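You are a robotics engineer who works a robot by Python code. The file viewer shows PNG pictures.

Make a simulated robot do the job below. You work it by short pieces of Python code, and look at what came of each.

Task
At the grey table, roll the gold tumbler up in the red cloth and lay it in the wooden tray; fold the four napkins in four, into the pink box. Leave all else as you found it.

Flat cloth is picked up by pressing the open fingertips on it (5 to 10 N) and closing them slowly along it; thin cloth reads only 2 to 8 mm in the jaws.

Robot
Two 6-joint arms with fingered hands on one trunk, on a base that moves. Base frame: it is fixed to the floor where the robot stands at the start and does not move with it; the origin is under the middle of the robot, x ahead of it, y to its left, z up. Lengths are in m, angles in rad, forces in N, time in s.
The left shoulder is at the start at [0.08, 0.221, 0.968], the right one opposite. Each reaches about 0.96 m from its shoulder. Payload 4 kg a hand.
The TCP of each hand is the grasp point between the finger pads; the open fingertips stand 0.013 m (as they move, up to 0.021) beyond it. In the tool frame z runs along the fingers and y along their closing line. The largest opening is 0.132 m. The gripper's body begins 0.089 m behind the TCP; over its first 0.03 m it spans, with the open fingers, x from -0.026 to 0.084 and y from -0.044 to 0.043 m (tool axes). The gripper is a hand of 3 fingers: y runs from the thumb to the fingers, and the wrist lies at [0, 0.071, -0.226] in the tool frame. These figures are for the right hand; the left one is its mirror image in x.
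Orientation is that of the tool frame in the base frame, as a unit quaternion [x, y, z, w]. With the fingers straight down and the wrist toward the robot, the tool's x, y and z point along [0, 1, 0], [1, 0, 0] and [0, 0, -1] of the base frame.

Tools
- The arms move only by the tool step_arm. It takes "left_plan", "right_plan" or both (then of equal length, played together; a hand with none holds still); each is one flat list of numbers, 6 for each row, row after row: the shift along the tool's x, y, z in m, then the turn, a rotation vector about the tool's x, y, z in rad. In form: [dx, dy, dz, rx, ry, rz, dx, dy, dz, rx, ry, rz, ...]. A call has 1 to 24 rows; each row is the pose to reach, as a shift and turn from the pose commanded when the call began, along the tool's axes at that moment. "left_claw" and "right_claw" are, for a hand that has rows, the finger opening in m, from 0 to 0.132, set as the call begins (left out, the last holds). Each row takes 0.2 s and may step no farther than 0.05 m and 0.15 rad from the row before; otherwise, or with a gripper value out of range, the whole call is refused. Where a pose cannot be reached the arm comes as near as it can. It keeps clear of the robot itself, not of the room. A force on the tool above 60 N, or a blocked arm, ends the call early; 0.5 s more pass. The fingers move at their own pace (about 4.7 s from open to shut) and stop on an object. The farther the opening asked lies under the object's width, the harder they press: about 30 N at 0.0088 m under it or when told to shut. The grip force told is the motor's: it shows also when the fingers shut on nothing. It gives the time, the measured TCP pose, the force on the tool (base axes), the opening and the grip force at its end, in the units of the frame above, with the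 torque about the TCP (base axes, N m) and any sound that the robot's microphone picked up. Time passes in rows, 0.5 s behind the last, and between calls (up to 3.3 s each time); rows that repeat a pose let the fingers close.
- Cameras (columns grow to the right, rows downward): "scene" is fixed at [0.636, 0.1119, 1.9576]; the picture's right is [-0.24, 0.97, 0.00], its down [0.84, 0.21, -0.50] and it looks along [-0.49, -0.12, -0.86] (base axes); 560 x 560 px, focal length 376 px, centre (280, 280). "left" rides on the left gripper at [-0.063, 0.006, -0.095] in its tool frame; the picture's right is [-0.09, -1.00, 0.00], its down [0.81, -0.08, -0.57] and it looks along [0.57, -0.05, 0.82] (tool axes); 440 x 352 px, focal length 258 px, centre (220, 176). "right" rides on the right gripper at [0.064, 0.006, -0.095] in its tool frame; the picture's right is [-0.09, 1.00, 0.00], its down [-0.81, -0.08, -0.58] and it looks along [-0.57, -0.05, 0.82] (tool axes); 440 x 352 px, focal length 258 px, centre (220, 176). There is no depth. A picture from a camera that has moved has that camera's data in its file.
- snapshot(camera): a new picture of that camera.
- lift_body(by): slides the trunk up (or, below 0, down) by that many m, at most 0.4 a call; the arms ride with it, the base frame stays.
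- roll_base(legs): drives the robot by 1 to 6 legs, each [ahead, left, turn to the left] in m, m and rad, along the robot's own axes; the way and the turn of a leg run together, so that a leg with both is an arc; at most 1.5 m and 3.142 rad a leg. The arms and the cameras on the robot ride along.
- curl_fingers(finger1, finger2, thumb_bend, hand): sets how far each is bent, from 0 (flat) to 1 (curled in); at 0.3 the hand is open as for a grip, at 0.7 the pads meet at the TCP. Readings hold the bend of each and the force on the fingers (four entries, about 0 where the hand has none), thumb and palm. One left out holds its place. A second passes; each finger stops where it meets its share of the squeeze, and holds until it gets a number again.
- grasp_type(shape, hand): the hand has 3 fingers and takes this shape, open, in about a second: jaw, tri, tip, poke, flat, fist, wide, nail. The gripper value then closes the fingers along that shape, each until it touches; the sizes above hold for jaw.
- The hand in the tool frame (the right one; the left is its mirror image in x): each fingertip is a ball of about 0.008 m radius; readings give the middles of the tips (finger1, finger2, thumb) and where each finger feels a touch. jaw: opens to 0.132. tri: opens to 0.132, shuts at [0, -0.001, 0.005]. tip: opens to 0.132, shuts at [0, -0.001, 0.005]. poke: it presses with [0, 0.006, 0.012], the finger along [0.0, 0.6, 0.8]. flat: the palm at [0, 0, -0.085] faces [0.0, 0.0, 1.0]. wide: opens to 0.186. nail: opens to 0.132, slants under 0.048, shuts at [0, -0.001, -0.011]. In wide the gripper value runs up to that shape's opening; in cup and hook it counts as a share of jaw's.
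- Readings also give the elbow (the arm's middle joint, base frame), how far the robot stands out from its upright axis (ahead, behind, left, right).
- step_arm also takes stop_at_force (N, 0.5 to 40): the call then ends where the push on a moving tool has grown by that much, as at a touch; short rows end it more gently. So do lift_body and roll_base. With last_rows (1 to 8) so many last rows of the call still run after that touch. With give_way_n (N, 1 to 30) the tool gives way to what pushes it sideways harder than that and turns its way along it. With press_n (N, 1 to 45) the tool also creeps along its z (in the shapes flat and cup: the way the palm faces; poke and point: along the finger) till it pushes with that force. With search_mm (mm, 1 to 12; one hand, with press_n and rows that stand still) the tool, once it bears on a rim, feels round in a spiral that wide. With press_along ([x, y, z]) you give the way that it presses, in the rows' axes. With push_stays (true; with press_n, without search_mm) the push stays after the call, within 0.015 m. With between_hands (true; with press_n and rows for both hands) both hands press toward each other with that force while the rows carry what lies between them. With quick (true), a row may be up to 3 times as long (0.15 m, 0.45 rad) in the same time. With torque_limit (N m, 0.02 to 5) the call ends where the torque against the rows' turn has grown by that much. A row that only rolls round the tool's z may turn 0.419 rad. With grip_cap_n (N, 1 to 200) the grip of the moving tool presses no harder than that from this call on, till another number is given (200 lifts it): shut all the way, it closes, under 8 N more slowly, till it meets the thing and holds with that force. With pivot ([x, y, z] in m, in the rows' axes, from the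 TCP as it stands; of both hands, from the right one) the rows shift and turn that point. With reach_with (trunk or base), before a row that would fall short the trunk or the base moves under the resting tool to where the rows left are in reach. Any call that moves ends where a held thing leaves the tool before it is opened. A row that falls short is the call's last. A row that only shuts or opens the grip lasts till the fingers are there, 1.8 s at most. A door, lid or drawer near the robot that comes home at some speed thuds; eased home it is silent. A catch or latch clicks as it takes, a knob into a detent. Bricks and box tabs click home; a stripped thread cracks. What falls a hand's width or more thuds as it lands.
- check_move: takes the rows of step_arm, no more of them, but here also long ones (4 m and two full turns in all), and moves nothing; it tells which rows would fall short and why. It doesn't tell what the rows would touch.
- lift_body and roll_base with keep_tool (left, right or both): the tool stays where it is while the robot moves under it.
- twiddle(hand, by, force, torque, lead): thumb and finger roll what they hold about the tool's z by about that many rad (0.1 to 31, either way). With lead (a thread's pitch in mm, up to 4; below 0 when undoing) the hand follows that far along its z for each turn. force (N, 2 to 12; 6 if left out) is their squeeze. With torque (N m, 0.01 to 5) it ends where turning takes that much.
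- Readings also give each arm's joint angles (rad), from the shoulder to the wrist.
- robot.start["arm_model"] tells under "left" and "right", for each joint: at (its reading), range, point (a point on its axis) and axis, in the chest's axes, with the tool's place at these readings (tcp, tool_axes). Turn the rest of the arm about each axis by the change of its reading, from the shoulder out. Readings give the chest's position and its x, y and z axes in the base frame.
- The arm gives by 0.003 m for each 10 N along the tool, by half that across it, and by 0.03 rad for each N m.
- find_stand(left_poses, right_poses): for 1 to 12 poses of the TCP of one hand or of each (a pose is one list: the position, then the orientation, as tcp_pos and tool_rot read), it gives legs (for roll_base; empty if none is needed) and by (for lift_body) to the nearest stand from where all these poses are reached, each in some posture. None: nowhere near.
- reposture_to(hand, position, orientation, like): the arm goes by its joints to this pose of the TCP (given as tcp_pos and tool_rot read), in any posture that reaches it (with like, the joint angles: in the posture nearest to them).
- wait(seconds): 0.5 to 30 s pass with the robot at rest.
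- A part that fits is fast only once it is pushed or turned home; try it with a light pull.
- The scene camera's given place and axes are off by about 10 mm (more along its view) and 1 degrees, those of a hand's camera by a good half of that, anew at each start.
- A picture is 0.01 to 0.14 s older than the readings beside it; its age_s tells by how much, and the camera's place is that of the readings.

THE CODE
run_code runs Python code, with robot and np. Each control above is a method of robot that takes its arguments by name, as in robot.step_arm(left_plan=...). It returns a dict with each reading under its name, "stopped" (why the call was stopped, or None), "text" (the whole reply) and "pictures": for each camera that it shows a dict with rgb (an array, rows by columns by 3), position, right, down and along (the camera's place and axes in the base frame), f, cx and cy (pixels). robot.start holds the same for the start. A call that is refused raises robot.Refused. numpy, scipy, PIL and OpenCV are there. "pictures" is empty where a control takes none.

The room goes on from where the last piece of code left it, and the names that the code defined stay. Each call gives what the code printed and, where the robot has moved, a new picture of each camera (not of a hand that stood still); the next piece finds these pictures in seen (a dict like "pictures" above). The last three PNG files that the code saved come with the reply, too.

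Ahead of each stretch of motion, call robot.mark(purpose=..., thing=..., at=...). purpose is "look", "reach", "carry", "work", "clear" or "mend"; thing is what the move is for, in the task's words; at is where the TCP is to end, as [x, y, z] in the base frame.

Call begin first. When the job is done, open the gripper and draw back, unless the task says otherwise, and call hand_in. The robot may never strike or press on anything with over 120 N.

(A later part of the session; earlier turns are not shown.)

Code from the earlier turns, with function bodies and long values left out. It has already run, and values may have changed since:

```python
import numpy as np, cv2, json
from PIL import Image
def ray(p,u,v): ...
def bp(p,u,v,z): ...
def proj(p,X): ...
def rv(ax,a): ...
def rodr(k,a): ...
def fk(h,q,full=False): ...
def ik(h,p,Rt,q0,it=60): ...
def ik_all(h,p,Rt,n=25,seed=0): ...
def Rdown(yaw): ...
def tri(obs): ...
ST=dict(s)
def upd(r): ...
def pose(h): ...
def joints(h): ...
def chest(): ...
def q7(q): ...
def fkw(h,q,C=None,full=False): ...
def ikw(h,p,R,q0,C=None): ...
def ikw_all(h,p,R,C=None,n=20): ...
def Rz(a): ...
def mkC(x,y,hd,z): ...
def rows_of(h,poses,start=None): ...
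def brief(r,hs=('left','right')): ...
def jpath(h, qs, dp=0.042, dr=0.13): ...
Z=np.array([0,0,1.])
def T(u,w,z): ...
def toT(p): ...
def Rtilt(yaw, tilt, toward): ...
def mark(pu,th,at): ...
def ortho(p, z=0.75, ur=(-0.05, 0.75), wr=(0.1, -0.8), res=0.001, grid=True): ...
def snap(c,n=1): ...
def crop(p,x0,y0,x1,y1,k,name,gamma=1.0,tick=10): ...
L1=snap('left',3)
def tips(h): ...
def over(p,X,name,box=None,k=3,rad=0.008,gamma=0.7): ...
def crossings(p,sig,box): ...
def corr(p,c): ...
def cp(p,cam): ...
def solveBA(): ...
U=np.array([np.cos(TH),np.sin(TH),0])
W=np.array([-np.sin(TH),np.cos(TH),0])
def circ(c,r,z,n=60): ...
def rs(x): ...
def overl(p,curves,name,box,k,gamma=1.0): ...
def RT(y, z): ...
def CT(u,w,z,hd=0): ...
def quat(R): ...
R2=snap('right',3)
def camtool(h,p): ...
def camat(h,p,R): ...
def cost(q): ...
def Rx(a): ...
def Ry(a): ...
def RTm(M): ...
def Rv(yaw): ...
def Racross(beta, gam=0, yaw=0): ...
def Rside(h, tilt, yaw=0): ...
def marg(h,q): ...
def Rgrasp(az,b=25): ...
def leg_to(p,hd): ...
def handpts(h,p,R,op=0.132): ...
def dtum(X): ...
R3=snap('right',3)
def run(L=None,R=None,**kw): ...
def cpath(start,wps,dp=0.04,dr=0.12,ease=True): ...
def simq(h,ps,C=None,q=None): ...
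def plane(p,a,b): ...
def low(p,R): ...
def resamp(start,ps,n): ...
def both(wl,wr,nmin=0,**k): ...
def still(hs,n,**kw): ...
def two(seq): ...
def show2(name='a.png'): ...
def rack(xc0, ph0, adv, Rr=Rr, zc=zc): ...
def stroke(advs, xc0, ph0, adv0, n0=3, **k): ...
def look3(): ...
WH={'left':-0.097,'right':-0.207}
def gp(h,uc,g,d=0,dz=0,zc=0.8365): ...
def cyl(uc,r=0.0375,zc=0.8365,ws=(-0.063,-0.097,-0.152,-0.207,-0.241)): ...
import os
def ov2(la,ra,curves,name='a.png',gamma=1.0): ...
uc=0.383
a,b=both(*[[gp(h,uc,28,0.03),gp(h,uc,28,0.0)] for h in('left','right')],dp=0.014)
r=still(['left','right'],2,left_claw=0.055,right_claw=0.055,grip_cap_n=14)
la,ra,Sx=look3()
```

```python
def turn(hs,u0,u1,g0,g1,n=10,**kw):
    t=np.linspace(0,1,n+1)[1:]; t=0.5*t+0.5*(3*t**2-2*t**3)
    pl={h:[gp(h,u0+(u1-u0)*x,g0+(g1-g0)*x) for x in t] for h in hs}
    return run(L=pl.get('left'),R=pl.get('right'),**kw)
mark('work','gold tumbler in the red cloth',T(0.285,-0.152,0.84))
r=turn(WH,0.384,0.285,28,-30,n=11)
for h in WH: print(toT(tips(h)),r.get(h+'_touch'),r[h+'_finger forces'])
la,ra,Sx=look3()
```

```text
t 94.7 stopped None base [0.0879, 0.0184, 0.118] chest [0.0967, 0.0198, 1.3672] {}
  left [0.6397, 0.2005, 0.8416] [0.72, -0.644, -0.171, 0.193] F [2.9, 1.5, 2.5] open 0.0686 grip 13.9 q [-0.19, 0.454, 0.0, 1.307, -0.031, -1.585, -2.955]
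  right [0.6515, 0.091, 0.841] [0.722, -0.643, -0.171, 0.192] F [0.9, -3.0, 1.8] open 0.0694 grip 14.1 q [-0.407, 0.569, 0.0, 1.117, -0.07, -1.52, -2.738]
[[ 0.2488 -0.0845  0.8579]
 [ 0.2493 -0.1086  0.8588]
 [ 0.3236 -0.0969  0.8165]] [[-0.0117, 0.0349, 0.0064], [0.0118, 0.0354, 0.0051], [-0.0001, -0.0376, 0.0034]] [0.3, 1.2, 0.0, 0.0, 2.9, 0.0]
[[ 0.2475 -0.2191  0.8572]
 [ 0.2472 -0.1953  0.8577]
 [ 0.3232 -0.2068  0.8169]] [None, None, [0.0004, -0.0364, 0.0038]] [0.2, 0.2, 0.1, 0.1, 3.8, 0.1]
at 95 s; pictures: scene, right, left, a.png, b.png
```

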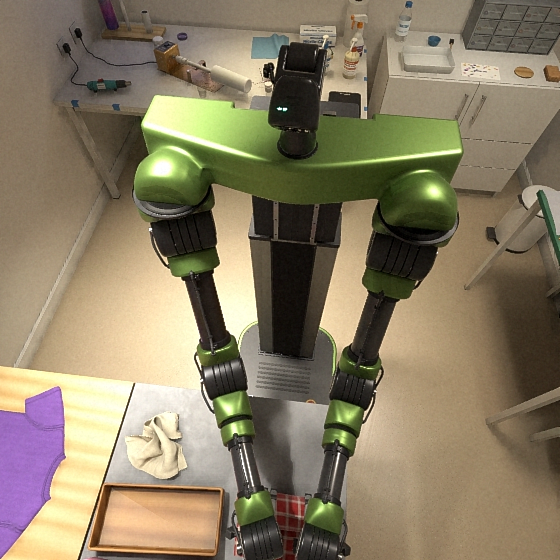

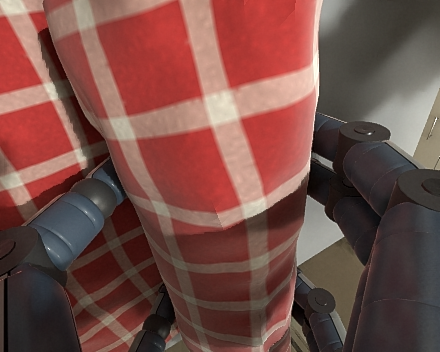

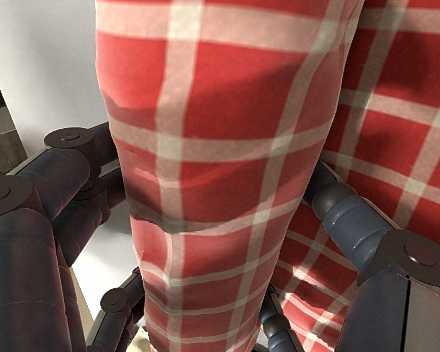

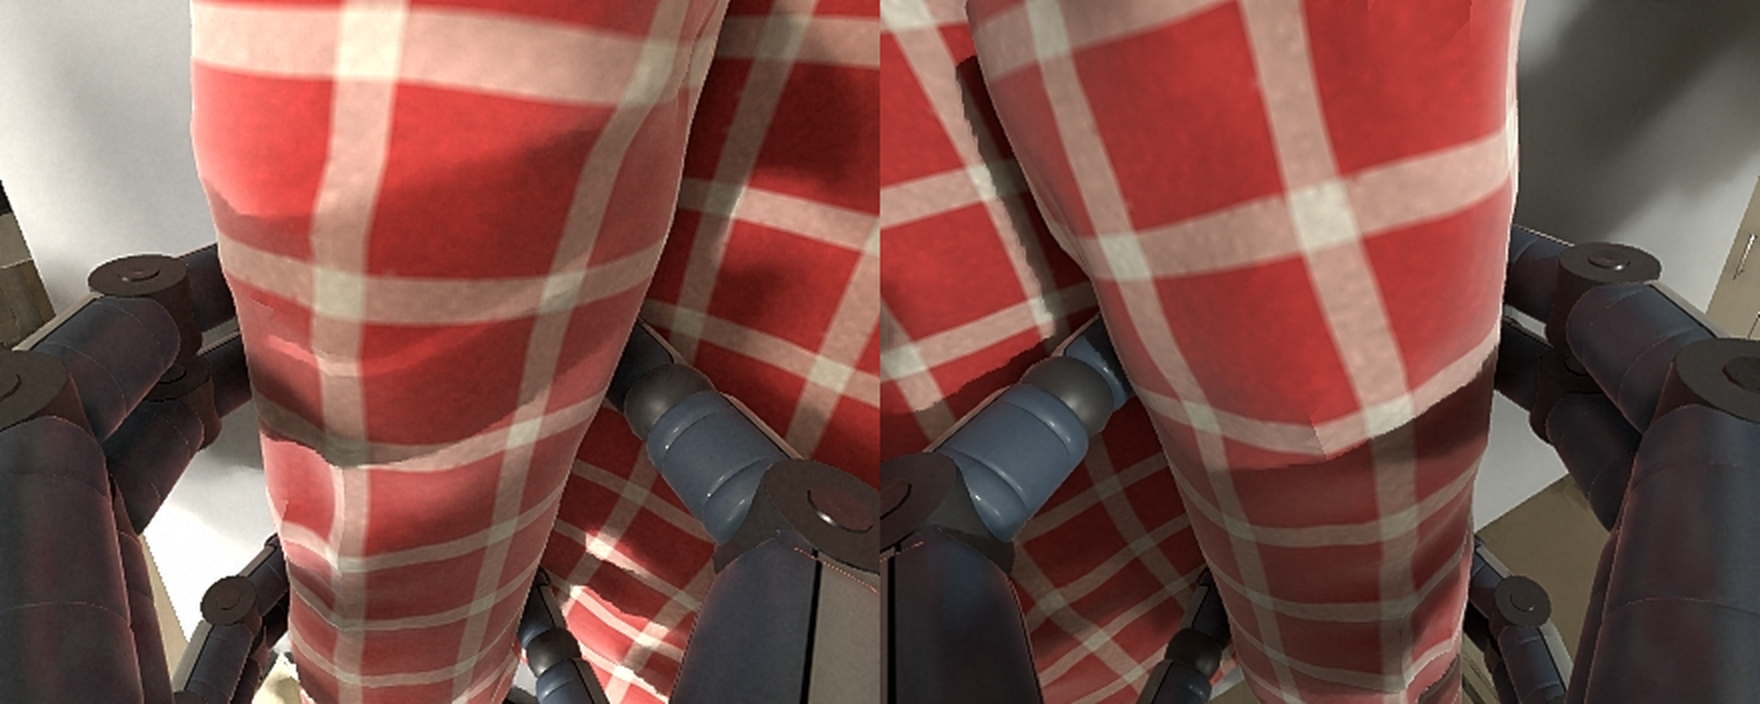

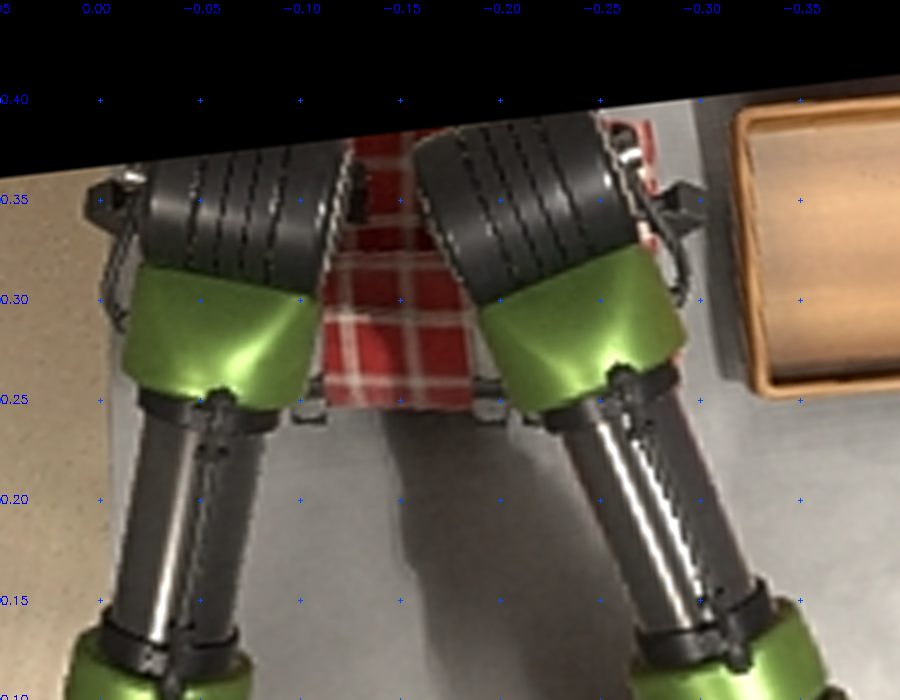

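```python
uc=0.285
def sm(n): t=np.linspace(0,1,n+1)[1:]; return 0.5*t+0.5*(3*t**2-2*t**3)
def back(h,n,u0,u1,g0=-30,g1=28): return [gp(h,u0+(u1-u0)*x,g0+(g1-g0)*x,0.028*np.sin(np.pi*x),0.002) for x in sm(n)]
def fwd(h,n,u0,u1,g0=28,g1=-30): return [gp(h,u0+(u1-u0)*x,g0+(g1-g0)*x) for x in sm(n)]
def letgo(h,g=-30): return run(**{h[0].upper():[gp(h,uc,g,0,0.001),gp(h,uc,g,0,0.002),gp(h,uc,g,0,0.002)]},**{h+'_claw':0.102})
def grip(h,g=28):
    r=run(**{h[0].upper():[gp(h,uc,g)]*5},**{h+'_claw':0.055},grip_cap_n=14); print('   tips',toT(tips(h)).round(3).tolist()); return r
mark('work','gold tumbler in the red cloth',T(uc,-0.152,0.84))
letgo('right'); r=run(R=back('right',10,uc,uc)); 
if not r['stopped']:
    r=grip('right')
la,ra,Sx=look3()
```

```text
t 95.9 stopped None base [0.0878, 0.0184, 0.118] chest [0.0955, 0.0198, 1.3673] {}
  right [0.6507, 0.0915, 0.8431] [0.721, -0.642, -0.173, 0.194] F [-1.9, -1.7, 6.8] open 0.1008 grip 0.2 q [-0.407, 0.574, 0.0, 1.112, -0.068, -1.525, -2.738]
t 98.7 stopped None base [0.0879, 0.0184, 0.118] chest [0.0955, 0.0195, 1.3673] {}
  right [0.6471, 0.0903, 0.8411] [0.726, -0.645, 0.16, -0.178] F [-1.2, 0.3, 1.1] open 0.1025 grip 0.1 q [-0.637, 0.007, 0.0, 1.721, -0.843, -0.826, -2.224]
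t 100.1 stopped None base [0.0879, 0.0184, 0.118] chest [0.0957, 0.0196, 1.3672] {}
  right [0.6478, 0.0905, 0.839] [0.723, -0.647, 0.162, -0.18] F [-1.5, 0.7, -0.2] open 0.0683 grip 13.9 q [-0.639, 0.009, 0.0, 1.712, -0.862, -0.824, -2.203]
   tips [[0.248, -0.22, 0.815], [0.248, -0.195, 0.815], [0.322, -0.207, 0.855]]
at 100 s; pictures: scene, right, a.png, b.png
```

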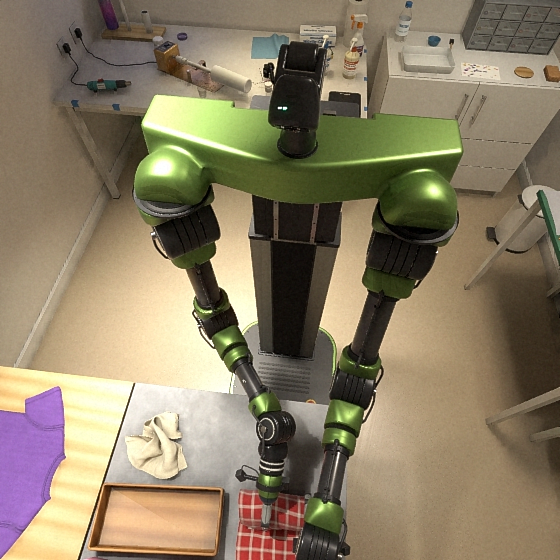

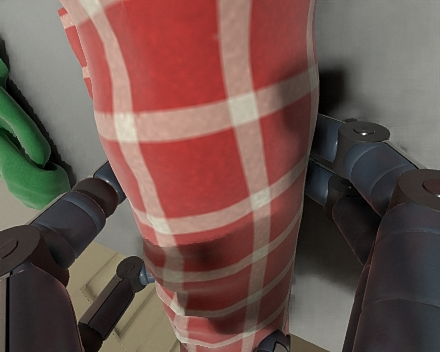

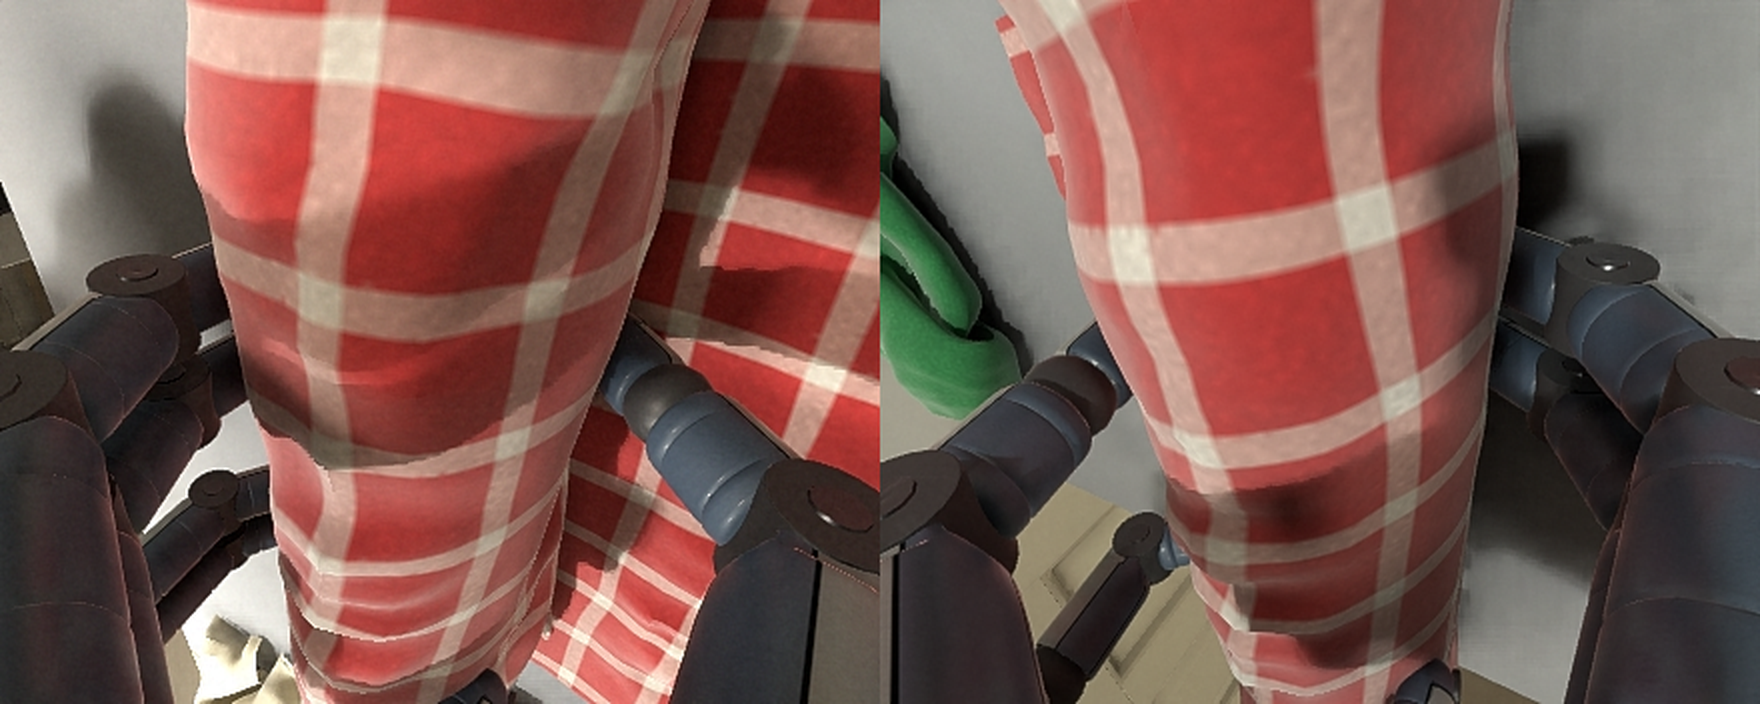

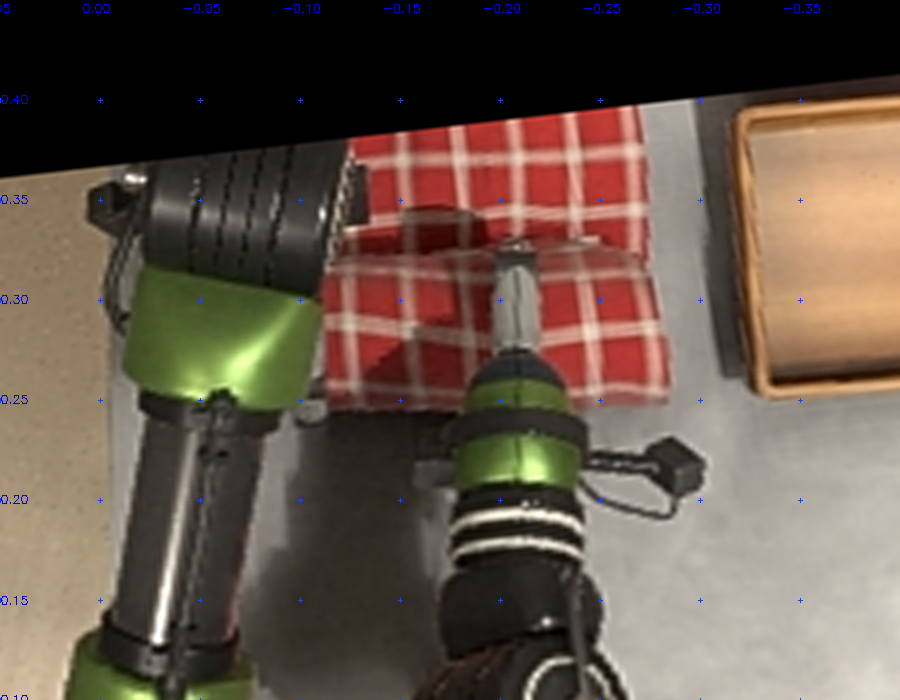

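```python
def letgo(h,g=-30): return run(**{h[0].upper():[gp(h,uc,g,0,0.001),gp(h,uc,g,0.001,0.003),gp(h,uc,g,0.002,0.004)]},**{h+'_claw':0.102})
letgo('left')
r=run(L=back('left',10,uc,uc),R=fwd('right',10,uc,uc))
if not r['stopped']: r=grip('left')
la,ra,Sx=look3()
```

```text
t 101.2 stopped None base [0.0878, 0.0184, 0.118] chest [0.0957, 0.0195, 1.3673] {}
  left [0.6393, 0.2005, 0.8442] [0.721, -0.643, -0.174, 0.19] F [-1.5, -0.4, 2.0] open 0.1008 grip 0.0 q [-0.194, 0.457, 0.0, 1.307, -0.04, -1.59, -2.955]
t 103.8 stopped None base [0.0879, 0.0184, 0.118] chest [0.096, 0.0199, 1.3672] {}
  left [0.6348, 0.1998, 0.842] [0.724, -0.646, 0.161, -0.178] F [0.9, 0.3, 0.2] open 0.1 grip 0.1 q [-0.321, -0.148, 0.0, 1.885, -0.515, -0.634, -2.588]
  right [0.6508, 0.0905, 0.8399] [0.722, -0.642, -0.174, 0.192] F [1.4, -1.7, 0.6] open 0.068 grip 13.9 q [-0.403, 0.569, 0.0, 1.114, -0.065, -1.518, -2.742]
t 104.9 stopped None base [0.0879, 0.0184, 0.118] chest [0.0959, 0.0199, 1.3672] {}
  left [0.6349, 0.2004, 0.8403] [0.727, -0.642, 0.162, -0.182] F [1.6, 1.1, 1.2] open 0.0692 grip 14.3 q [-0.325, -0.152, 0.0, 1.878, -0.546, -0.627, -2.557]
   tips [[0.248, -0.085, 0.816], [0.247, -0.109, 0.815], [0.324, -0.096, 0.858]]
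at 105 s; pictures: scene, right, left, a.png, b.png
```

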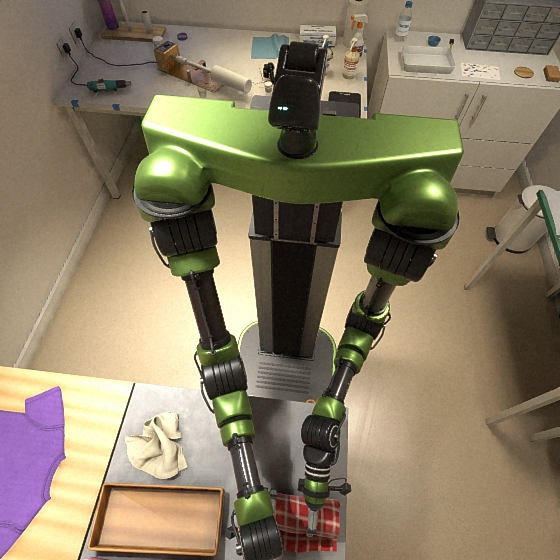

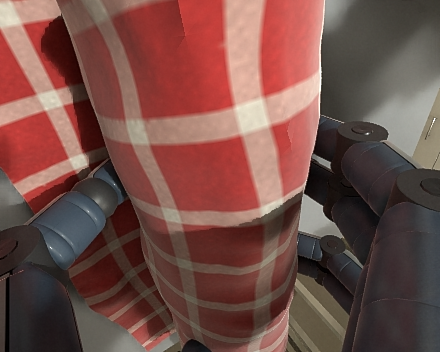

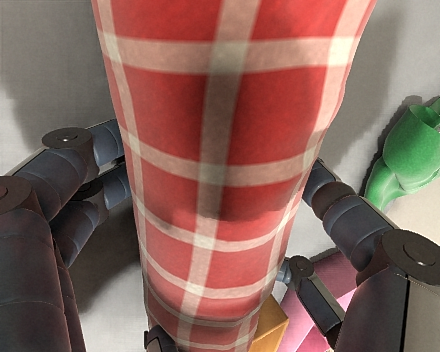

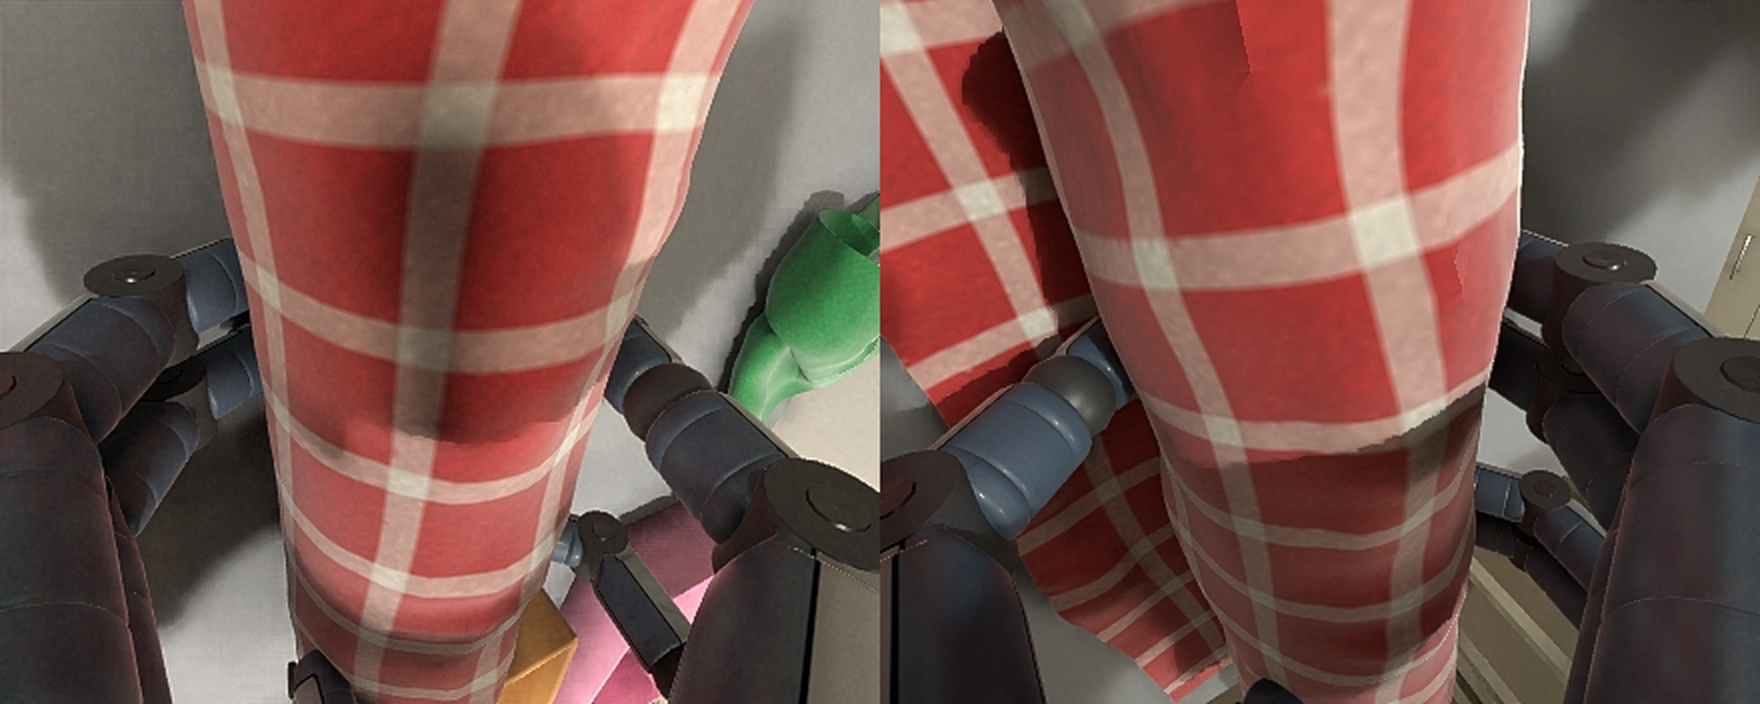

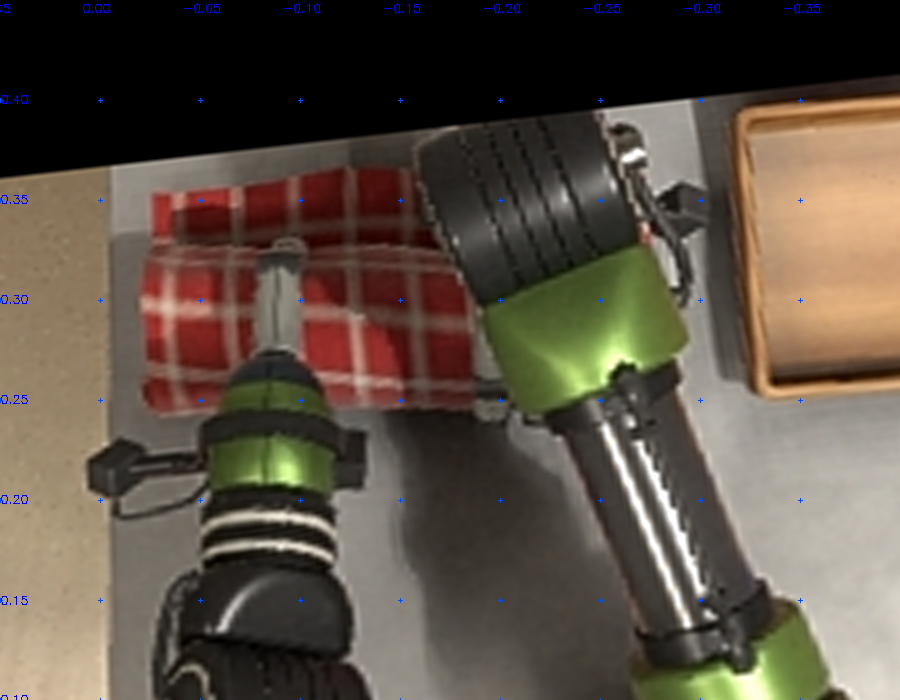

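```python
letgo('right')
bk=back('right',10,uc,uc); bk=[(p-W*0.01*x,R) for (p,R),x in zip(bk,sm(10))]; WH['right']=-0.217
r=run(L=fwd('left',10,uc,uc),R=bk)
if not r['stopped']: r=grip('right')
if not r['stopped']:
    letgo('left')
    bk=[gp('left',uc,-30+55*x,0.045*np.sin(np.pi*min(x,0.5)),0.002) for x in sm(10)]
    r=run(L=bk,R=fwd('right',10,uc,uc))
la,ra,Sx=look3()
r2,r3=cp(R2,'right'),cp(R3,'right')
crop(r3,145,160,375,300,5,'c.png')
```

```text
t 106.1 stopped None base [0.0879, 0.0184, 0.118] chest [0.0957, 0.0199, 1.3672] {}
  right [0.6523, 0.0914, 0.8461] [0.722, -0.642, -0.17, 0.194] F [1.4, -1.6, 0.4] open 0.1014 grip 0.0 q [-0.407, 0.576, 0.0, 1.119, -0.072, -1.532, -2.742]
t 108.7 stopped None base [0.0879, 0.0184, 0.118] chest [0.0957, 0.0194, 1.3673] {}
  left [0.6392, 0.1999, 0.8405] [0.72, -0.643, -0.173, 0.194] F [1.3, -0.2, 3.9] open 0.0689 grip 14.3 q [-0.192, 0.457, 0.0, 1.295, -0.033, -1.581, -2.953]
  right [0.6486, 0.0798, 0.8425] [0.724, -0.646, 0.16, -0.179] F [-0.8, 0.6, -0.4] open 0.1008 grip 0.0 q [-0.614, -0.009, 0.0, 1.742, -0.826, -0.817, -2.243]
t 110.0 stopped None base [0.0879, 0.0184, 0.118] chest [0.0956, 0.0194, 1.3673] {}
  right [0.6484, 0.0805, 0.8399] [0.723, -0.648, 0.16, -0.178] F [0.2, 0.2, 0.9] open 0.07 grip 14.1 q [-0.616, -0.007, 0.0, 1.733, -0.833, -0.813, -2.232]
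   tips [[0.246, -0.229, 0.815], [0.246, -0.205, 0.815], [0.324, -0.217, 0.857]]
t 111.6 stopped None base [0.0879, 0.0184, 0.118] chest [0.0959, 0.0195, 1.3672] {}
  left [0.6396, 0.2002, 0.8448] [0.72, -0.643, -0.173, 0.194] F [0.0, -0.4, -0.8] open 0.1028 grip 0.0 q [-0.19, 0.461, 0.0, 1.306, -0.033, -1.593, -2.955]
t 114.3 stopped None base [0.0879, 0.0184, 0.118] chest [0.0957, 0.0199, 1.3672] {}
  left [0.6162, 0.198, 0.8832] [0.73, -0.648, 0.142, -0.163] F [1.3, 0.6, -0.1] open 0.1019 grip 0.0 q [-0.337, -0.155, 0.0, 2.037, -0.433, -0.815, -2.691]
  right [0.6526, 0.0819, 0.8396] [0.721, -0.643, -0.171, 0.193] F [1.8, -2.0, 1.1] open 0.0697 grip 14.4 q [-0.391, 0.56, 0.0, 1.126, -0.068, -1.522, -2.752]
at 114 s; pictures: scene, right, left, a.png, b.png, c.png
```

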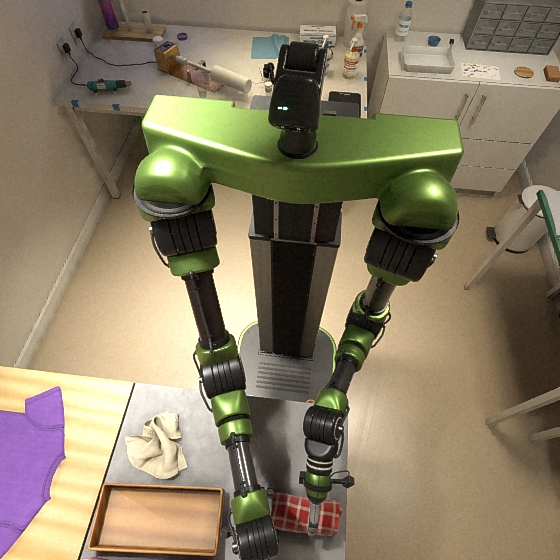

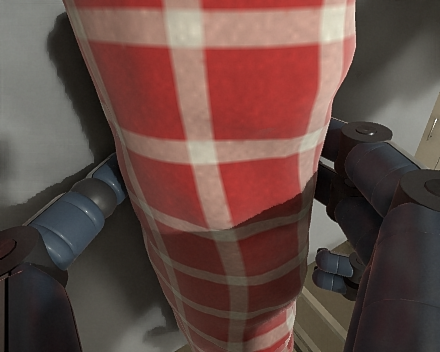

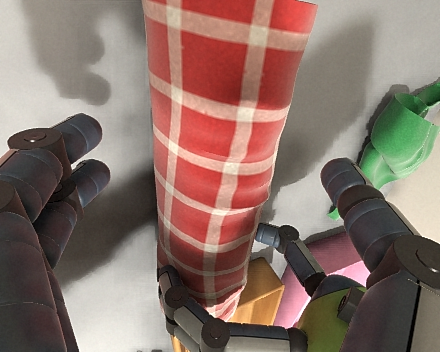

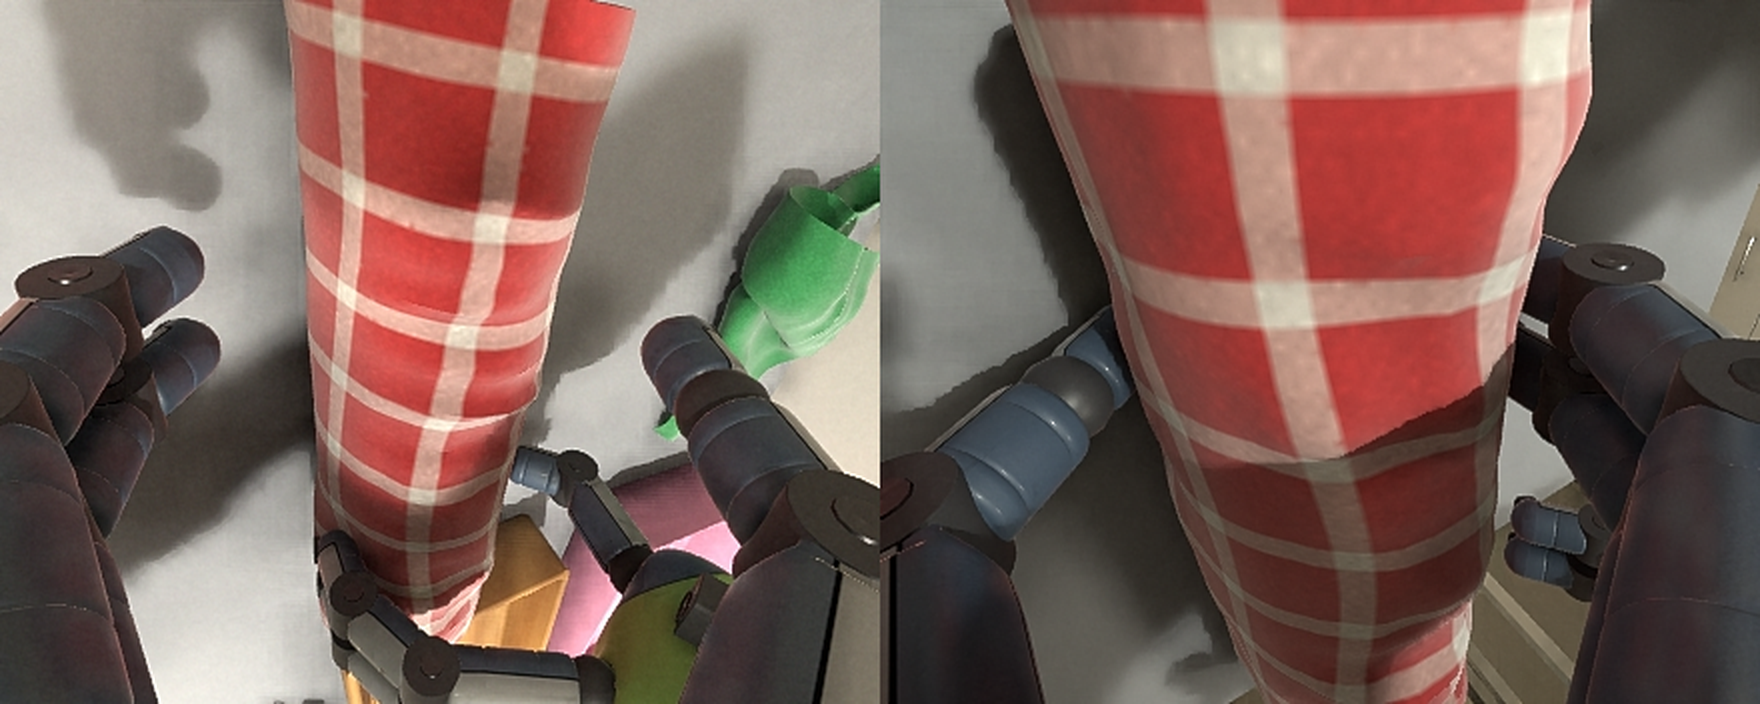

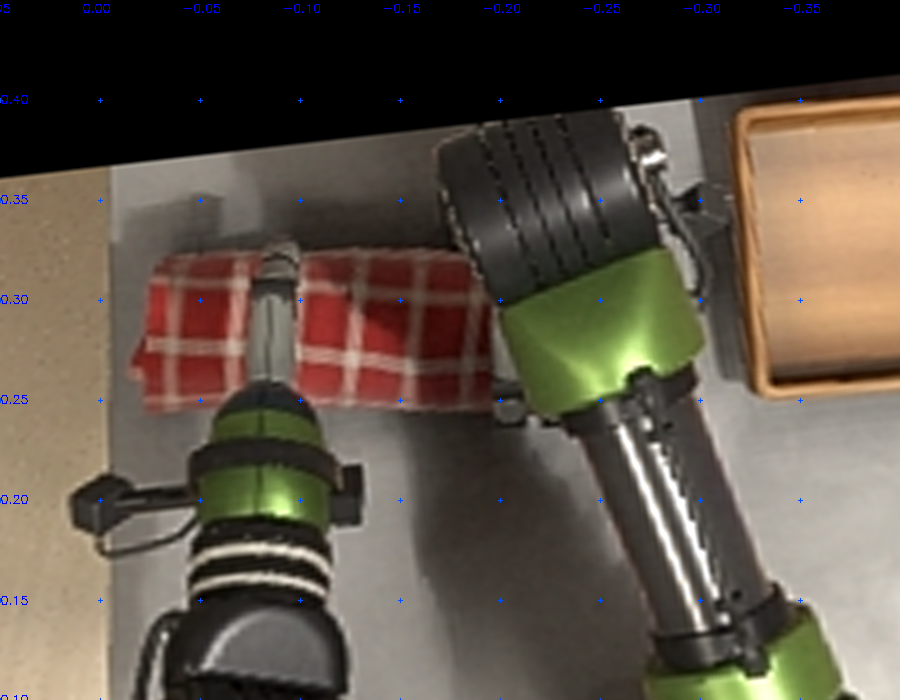

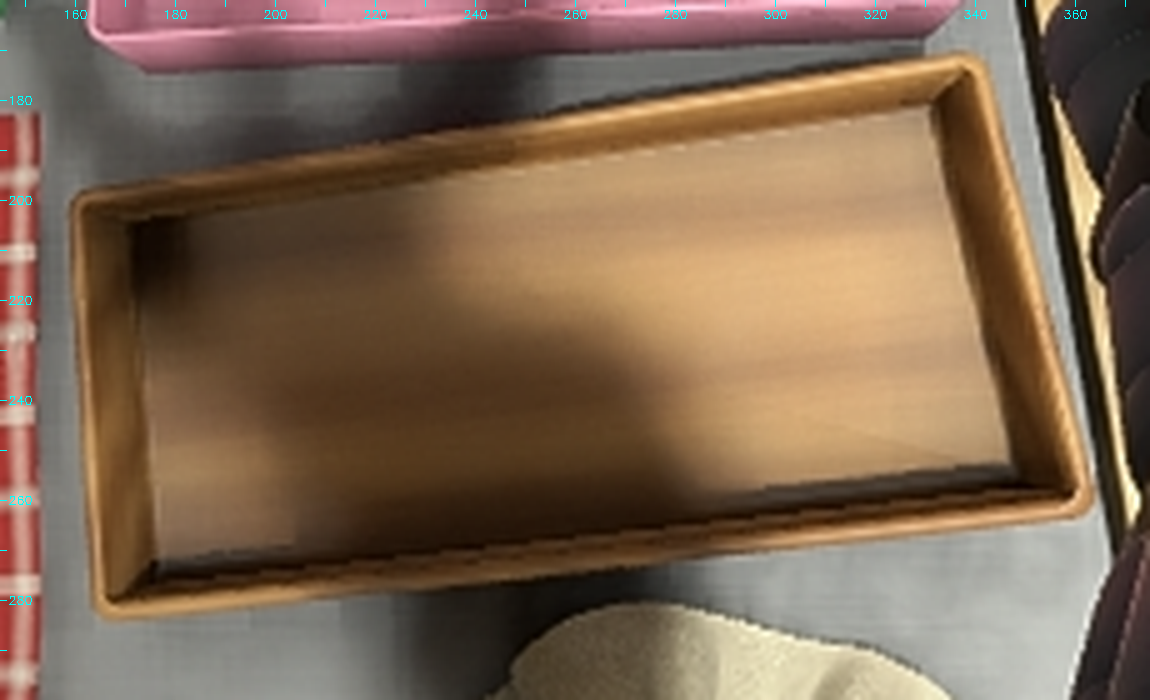

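```python
print(ST['time'],[ (h,toT(pose(h)[0]),ST[h+'_opening']) for h in('left','right')])
r2,r3,lc=cp(R2,'right'),cp(R3,'right'),cp(L1,'left')
def c3(x,y): return (145+x/5,160+y/5)
rim={'far-left':[(r3,*c3(86,205)),(r2,352/3,460/3),(lc,706/3,415/3)],'far-right':[(r3,*c3(972,66)),(r2,804/3,318/3),(lc,1207/3,363/3)],
     'near-right':[(r3,*c3(1077,500)),(r2,874/3,530/3),(lc,1262/3,586/3)],'near-left':[(r3,*c3(108,602)),(r2,374/3,663/3),(lc,741/3,656/3)]}
flo={'far-left':[(r3,*c3(132,222)),(r2,384/3,482/3),(lc,712/3,438/3)],'far-right':[(r3,*c3(930,104)),(r2,800/3,357/3),(lc,1156/3,392/3)]}
TR={}
for k,o in rim.items():
    X,e=tri(o); TR[k]=toT(X); print('rim',k,toT(X),e)
for k,o in flo.items():
    X,e=tri(o); print('floor',k,toT(X),e)
c=np.mean(list(TR.values()),0); d=(TR['far-right']+TR['near-right']-TR['far-left']-TR['near-left'])/2
print('centre',c,'len',np.linalg.norm(d),'yaw',np.degrees(np.arctan2(d[0],-d[1])),'width',np.linalg.norm(TR['far-left']-TR['near-left']),np.linalg.norm(TR['far-right']-TR['near-right']))
```

```text
114.3 [('left', array([ 0.2644, -0.0967,  0.8832]), 0.1019), ('right', array([ 0.2873, -0.2162,  0.8396]), 0.0697)]
rim far-left [ 0.3915 -0.3216  0.8462] [[0.8, 0.5], [-0.5, 0.4], [-0.2, -1.0]]
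rim far-right [ 0.415  -0.6216  0.8485] [[-0.3, 0.7], [0.3, 0.6], [0.2, -1.3]]
rim near-right [ 0.2815 -0.6329  0.8461] [[0.4, 0.8], [-0.0, -0.2], [-0.4, -0.6]]
rim near-left [ 0.2581 -0.3318  0.85  ] [[0.4, 1.1], [-0.2, 0.2], [-0.3, -1.3]]
floor far-left [ 0.3864 -0.3277  0.817 ] [[0.7, 1.7], [-0.2, -0.8], [-0.7, -1.0]]
floor far-right [ 0.4108 -0.6175  0.8088] [[0.2, 1.1], [0.1, 0.0], [-0.2, -1.1]]
centre [ 0.3365 -0.477   0.8477] len 0.3014333151439155 yaw 4.458326902230036 width 0.1338610979380044 0.13398818810575505
at 114 s; pictures: none, as the robot has not moved
```

```python
uc=0.285; WH['left']=-0.14
a=cpath(pose('left'),[gp('left',uc,23,0.03),gp('left',uc,22,0.0)],dp=0.016)
print(simq('left',a))
mark('reach','gold tumbler in the red cloth',T(uc,-0.14,0.84))
r=run(L=a)
if not r['stopped']:
    r=still(['left'],2,left_claw=0.05,grip_cap_n=22); print(toT(tips('left')),r.get('left_touch'))
    qp=np.array([0.45,-0.3,2.35,-0.3,-1.25,-2.65]); pP,RP=fkw('right',qp); print(toT(pP))
    mark('clear','gold tumbler in the red cloth',pP)
    letgo('right')
    w1=gp('right',uc,-22,0.065); w1=(w1[0]-W*0.01,w1[1]); q1,e=ikw('right',*w1,joints('right'))
    mid=fkw('right',0.5*(q1+qp)+[0,0,0.15,0,0,0.05])
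    b=cpath(pose('right'),[w1,mid,(pP,RP)],dp=0.04)
    print(simq('right',b),[toT(p).round(2).tolist() for p,R in b])
    r=run(R=b,right_claw=0.06)
Sx=cp(snap('scene',3),'scene'); Image.fromarray(ortho(Sx,0.836,ur=(0.1,0.45),wr=(0.05,-0.7),res=0.0006)).save('b.png')
```

```text
n 6 err 0.0000 margin 0.35 maxdq 0.05 qend [-0.42 -0.06  1.83 -0.52 -0.8  -2.55]
t 115.9 stopped None base [0.0879, 0.0184, 0.118] chest [0.096, 0.0198, 1.3672] {}
  left [0.6404, 0.1561, 0.8403] [0.731, -0.655, 0.127, -0.143] F [1.3, 0.4, 0.3] open 0.1019 grip 0.1 q [-0.422, -0.059, 0.0, 1.836, -0.525, -0.801, -2.555]
t 117.2 stopped None base [0.0879, 0.0184, 0.118] chest [0.0959, 0.0198, 1.3672] {}
  left [0.6406, 0.1563, 0.8399] [0.732, -0.654, 0.128, -0.143] F [2.3, 0.5, 1.2] open 0.0686 grip 21.7 q [-0.421, -0.058, 0.0, 1.834, -0.524, -0.801, -2.555]
[[ 0.2455 -0.1291  0.8195]
 [ 0.2463 -0.1532  0.8196]
 [ 0.3261 -0.1412  0.8531]] [None, None, [0.0, -0.0358, 0.0033]]
[ 0.1056 -0.6121  0.9104]
t 118.4 stopped None base [0.0879, 0.0184, 0.118] chest [0.096, 0.0197, 1.3672] {}
  right [0.6537, 0.0807, 0.8462] [0.721, -0.643, -0.172, 0.192] F [1.2, -2.2, 0.1] open 0.1022 grip 0.1 q [-0.387, 0.562, 0.0, 1.143, -0.066, -1.539, -2.758]
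n 15 err 0.0000 margin 0.22 maxdq 0.14 qend [ 0.45 -0.3   2.35 -0.3  -1.25 -2.65] [[0.3, -0.22, 0.88], [0.31, -0.23, 0.9], [0.31, -0.26, 0.91], [0.3, -0.29, 0.92], [0.3, -0.33, 0.92], [0.29, -0.37, 0.92], [0.29, -0.41, 0.92], [0.28, -0.45, 0.92], [0.27, -0.49, 0.92], [0.25, -0.52, 0.92], [0.22, -0.54, 0.92], [0.19, -0.57, 0.92], [0.16, -0.59, 0.92], [0.12, -0.6, 0.91], [0.11, -0.61, 0.91]]
t 122.1 stopped None base [0.0879, 0.0184, 0.118] chest [0.0944, 0.0187, 1.3672] {}
  right [0.5176, -0.3326, 0.9105] [-0.368, 0.926, -0.051, 0.074] F [-0.3, 0.3, -0.2] open 0.0599 grip 0.0 q [0.449, -0.302, 0.0, 2.353, -0.302, -1.25, -2.651]
at 122 s; pictures: scene, right, left, b.png
```

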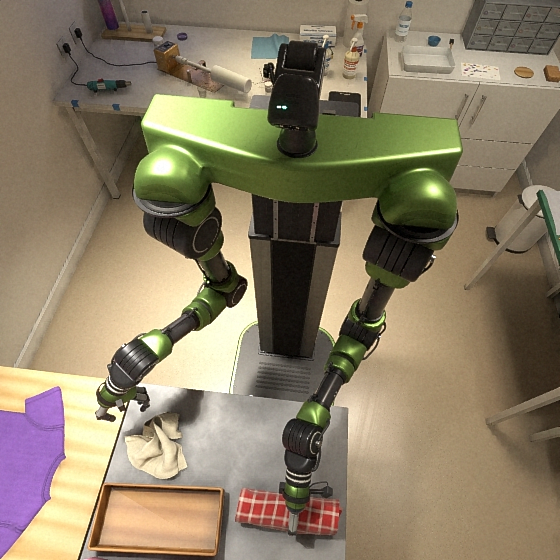

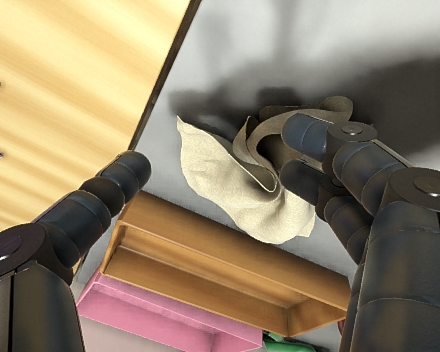

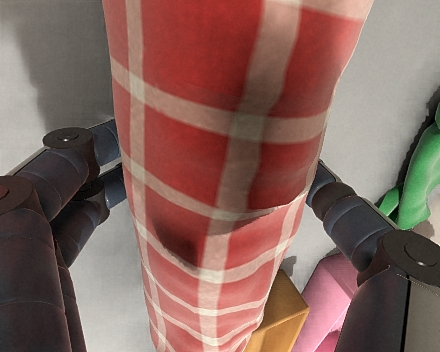

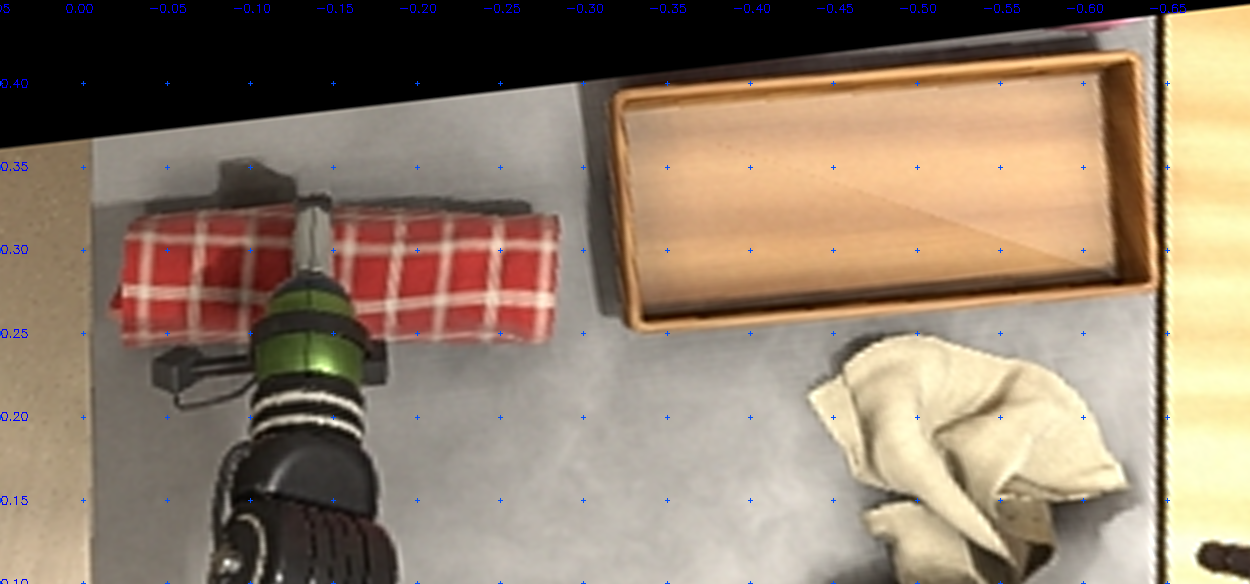

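```python
Rt=Racross(0,6,4.5); ptr=T(0.3357,-0.466,0.846)-Rt[:,2]*0.004
for dz in (0,0.09):
    print(ikw('left',ptr+Z*dz,Rt,[-0.8,0.8,0.7,-0.7,-0.9,-1.9]))
p,R=pose('left')
a=cpath((p,R),[(p+Z*0.04,Racross(0,20)),(T(0.3,-0.2,0.932),Racross(0,16,1)),(T(0.335,-0.41,0.935),Racross(0,8,4)),(ptr+U*0.008+Z*0.06,Rt)],dp=0.03)
msg=simq('left',a); print(msg); print(simq('left',a+[(ptr,Rt)]))
print(robot.check_move(left_plan=rows_of('left',a+[(ptr+Z*0.03,Rt),(ptr-Z*0.005,Rt)]))['text'])
```

```text
(array([-0.8289,  0.9162,  0.4618, -0.7577, -0.9676, -1.9204]), np.float64(7.538226119597623e-06))
(array([-0.8287,  0.8423,  0.8691, -0.6458, -1.2235, -2.1621]), np.float64(4.459790459556063e-07))
n 14 err 0.0000 margin 0.33 maxdq 0.20 qend [-0.82  0.87  0.73 -0.67 -1.13 -2.09]
n 15 err 0.0000 margin 0.33 maxdq 0.26 qend [-0.83  0.92  0.46 -0.76 -0.97 -1.92]
every row is in reach
left fingertips at the last pose, as now bent (base frame): [[0.686, -0.157, 0.836], [0.692, -0.18, 0.836], [0.773, -0.151, 0.845]]
at 122 s; pictures: scene
```

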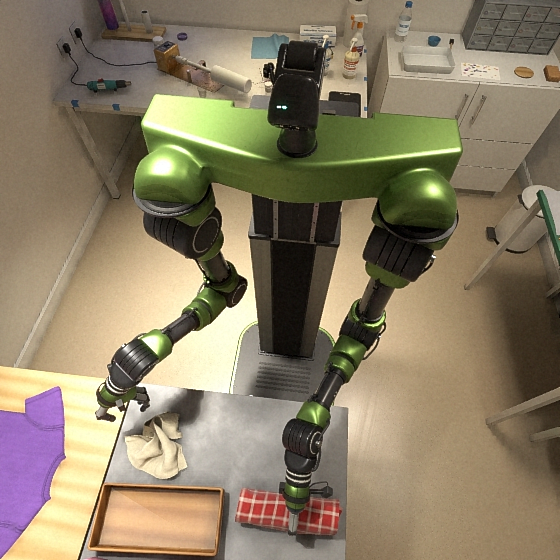

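```python
mark('carry','gold tumbler in the red cloth',ptr)
r=run(L=a); print(r['left_wrist_torque'])
la,ra=show2(); Sx=cp(snap('scene',3),'scene'); Image.fromarray(ortho(Sx,0.88,ur=(0.1,0.45),wr=(-0.2,-0.7),res=0.0005)).save('b.png')
```

```text
t 125.4 stopped None base [0.0879, 0.0184, 0.118] chest [0.0958, 0.0173, 1.3672] {}
  left [0.7382, -0.1595, 0.9096] [0.772, -0.634, 0.033, -0.039] F [0.6, 0.2, -2.2] open 0.0686 grip 21.6 q [-0.819, 0.864, 0.0, 0.747, -0.667, -1.138, -2.101]
[-0.05, 0.12, 0.03]
at 126 s; pictures: scene, left, a.png, b.png
```

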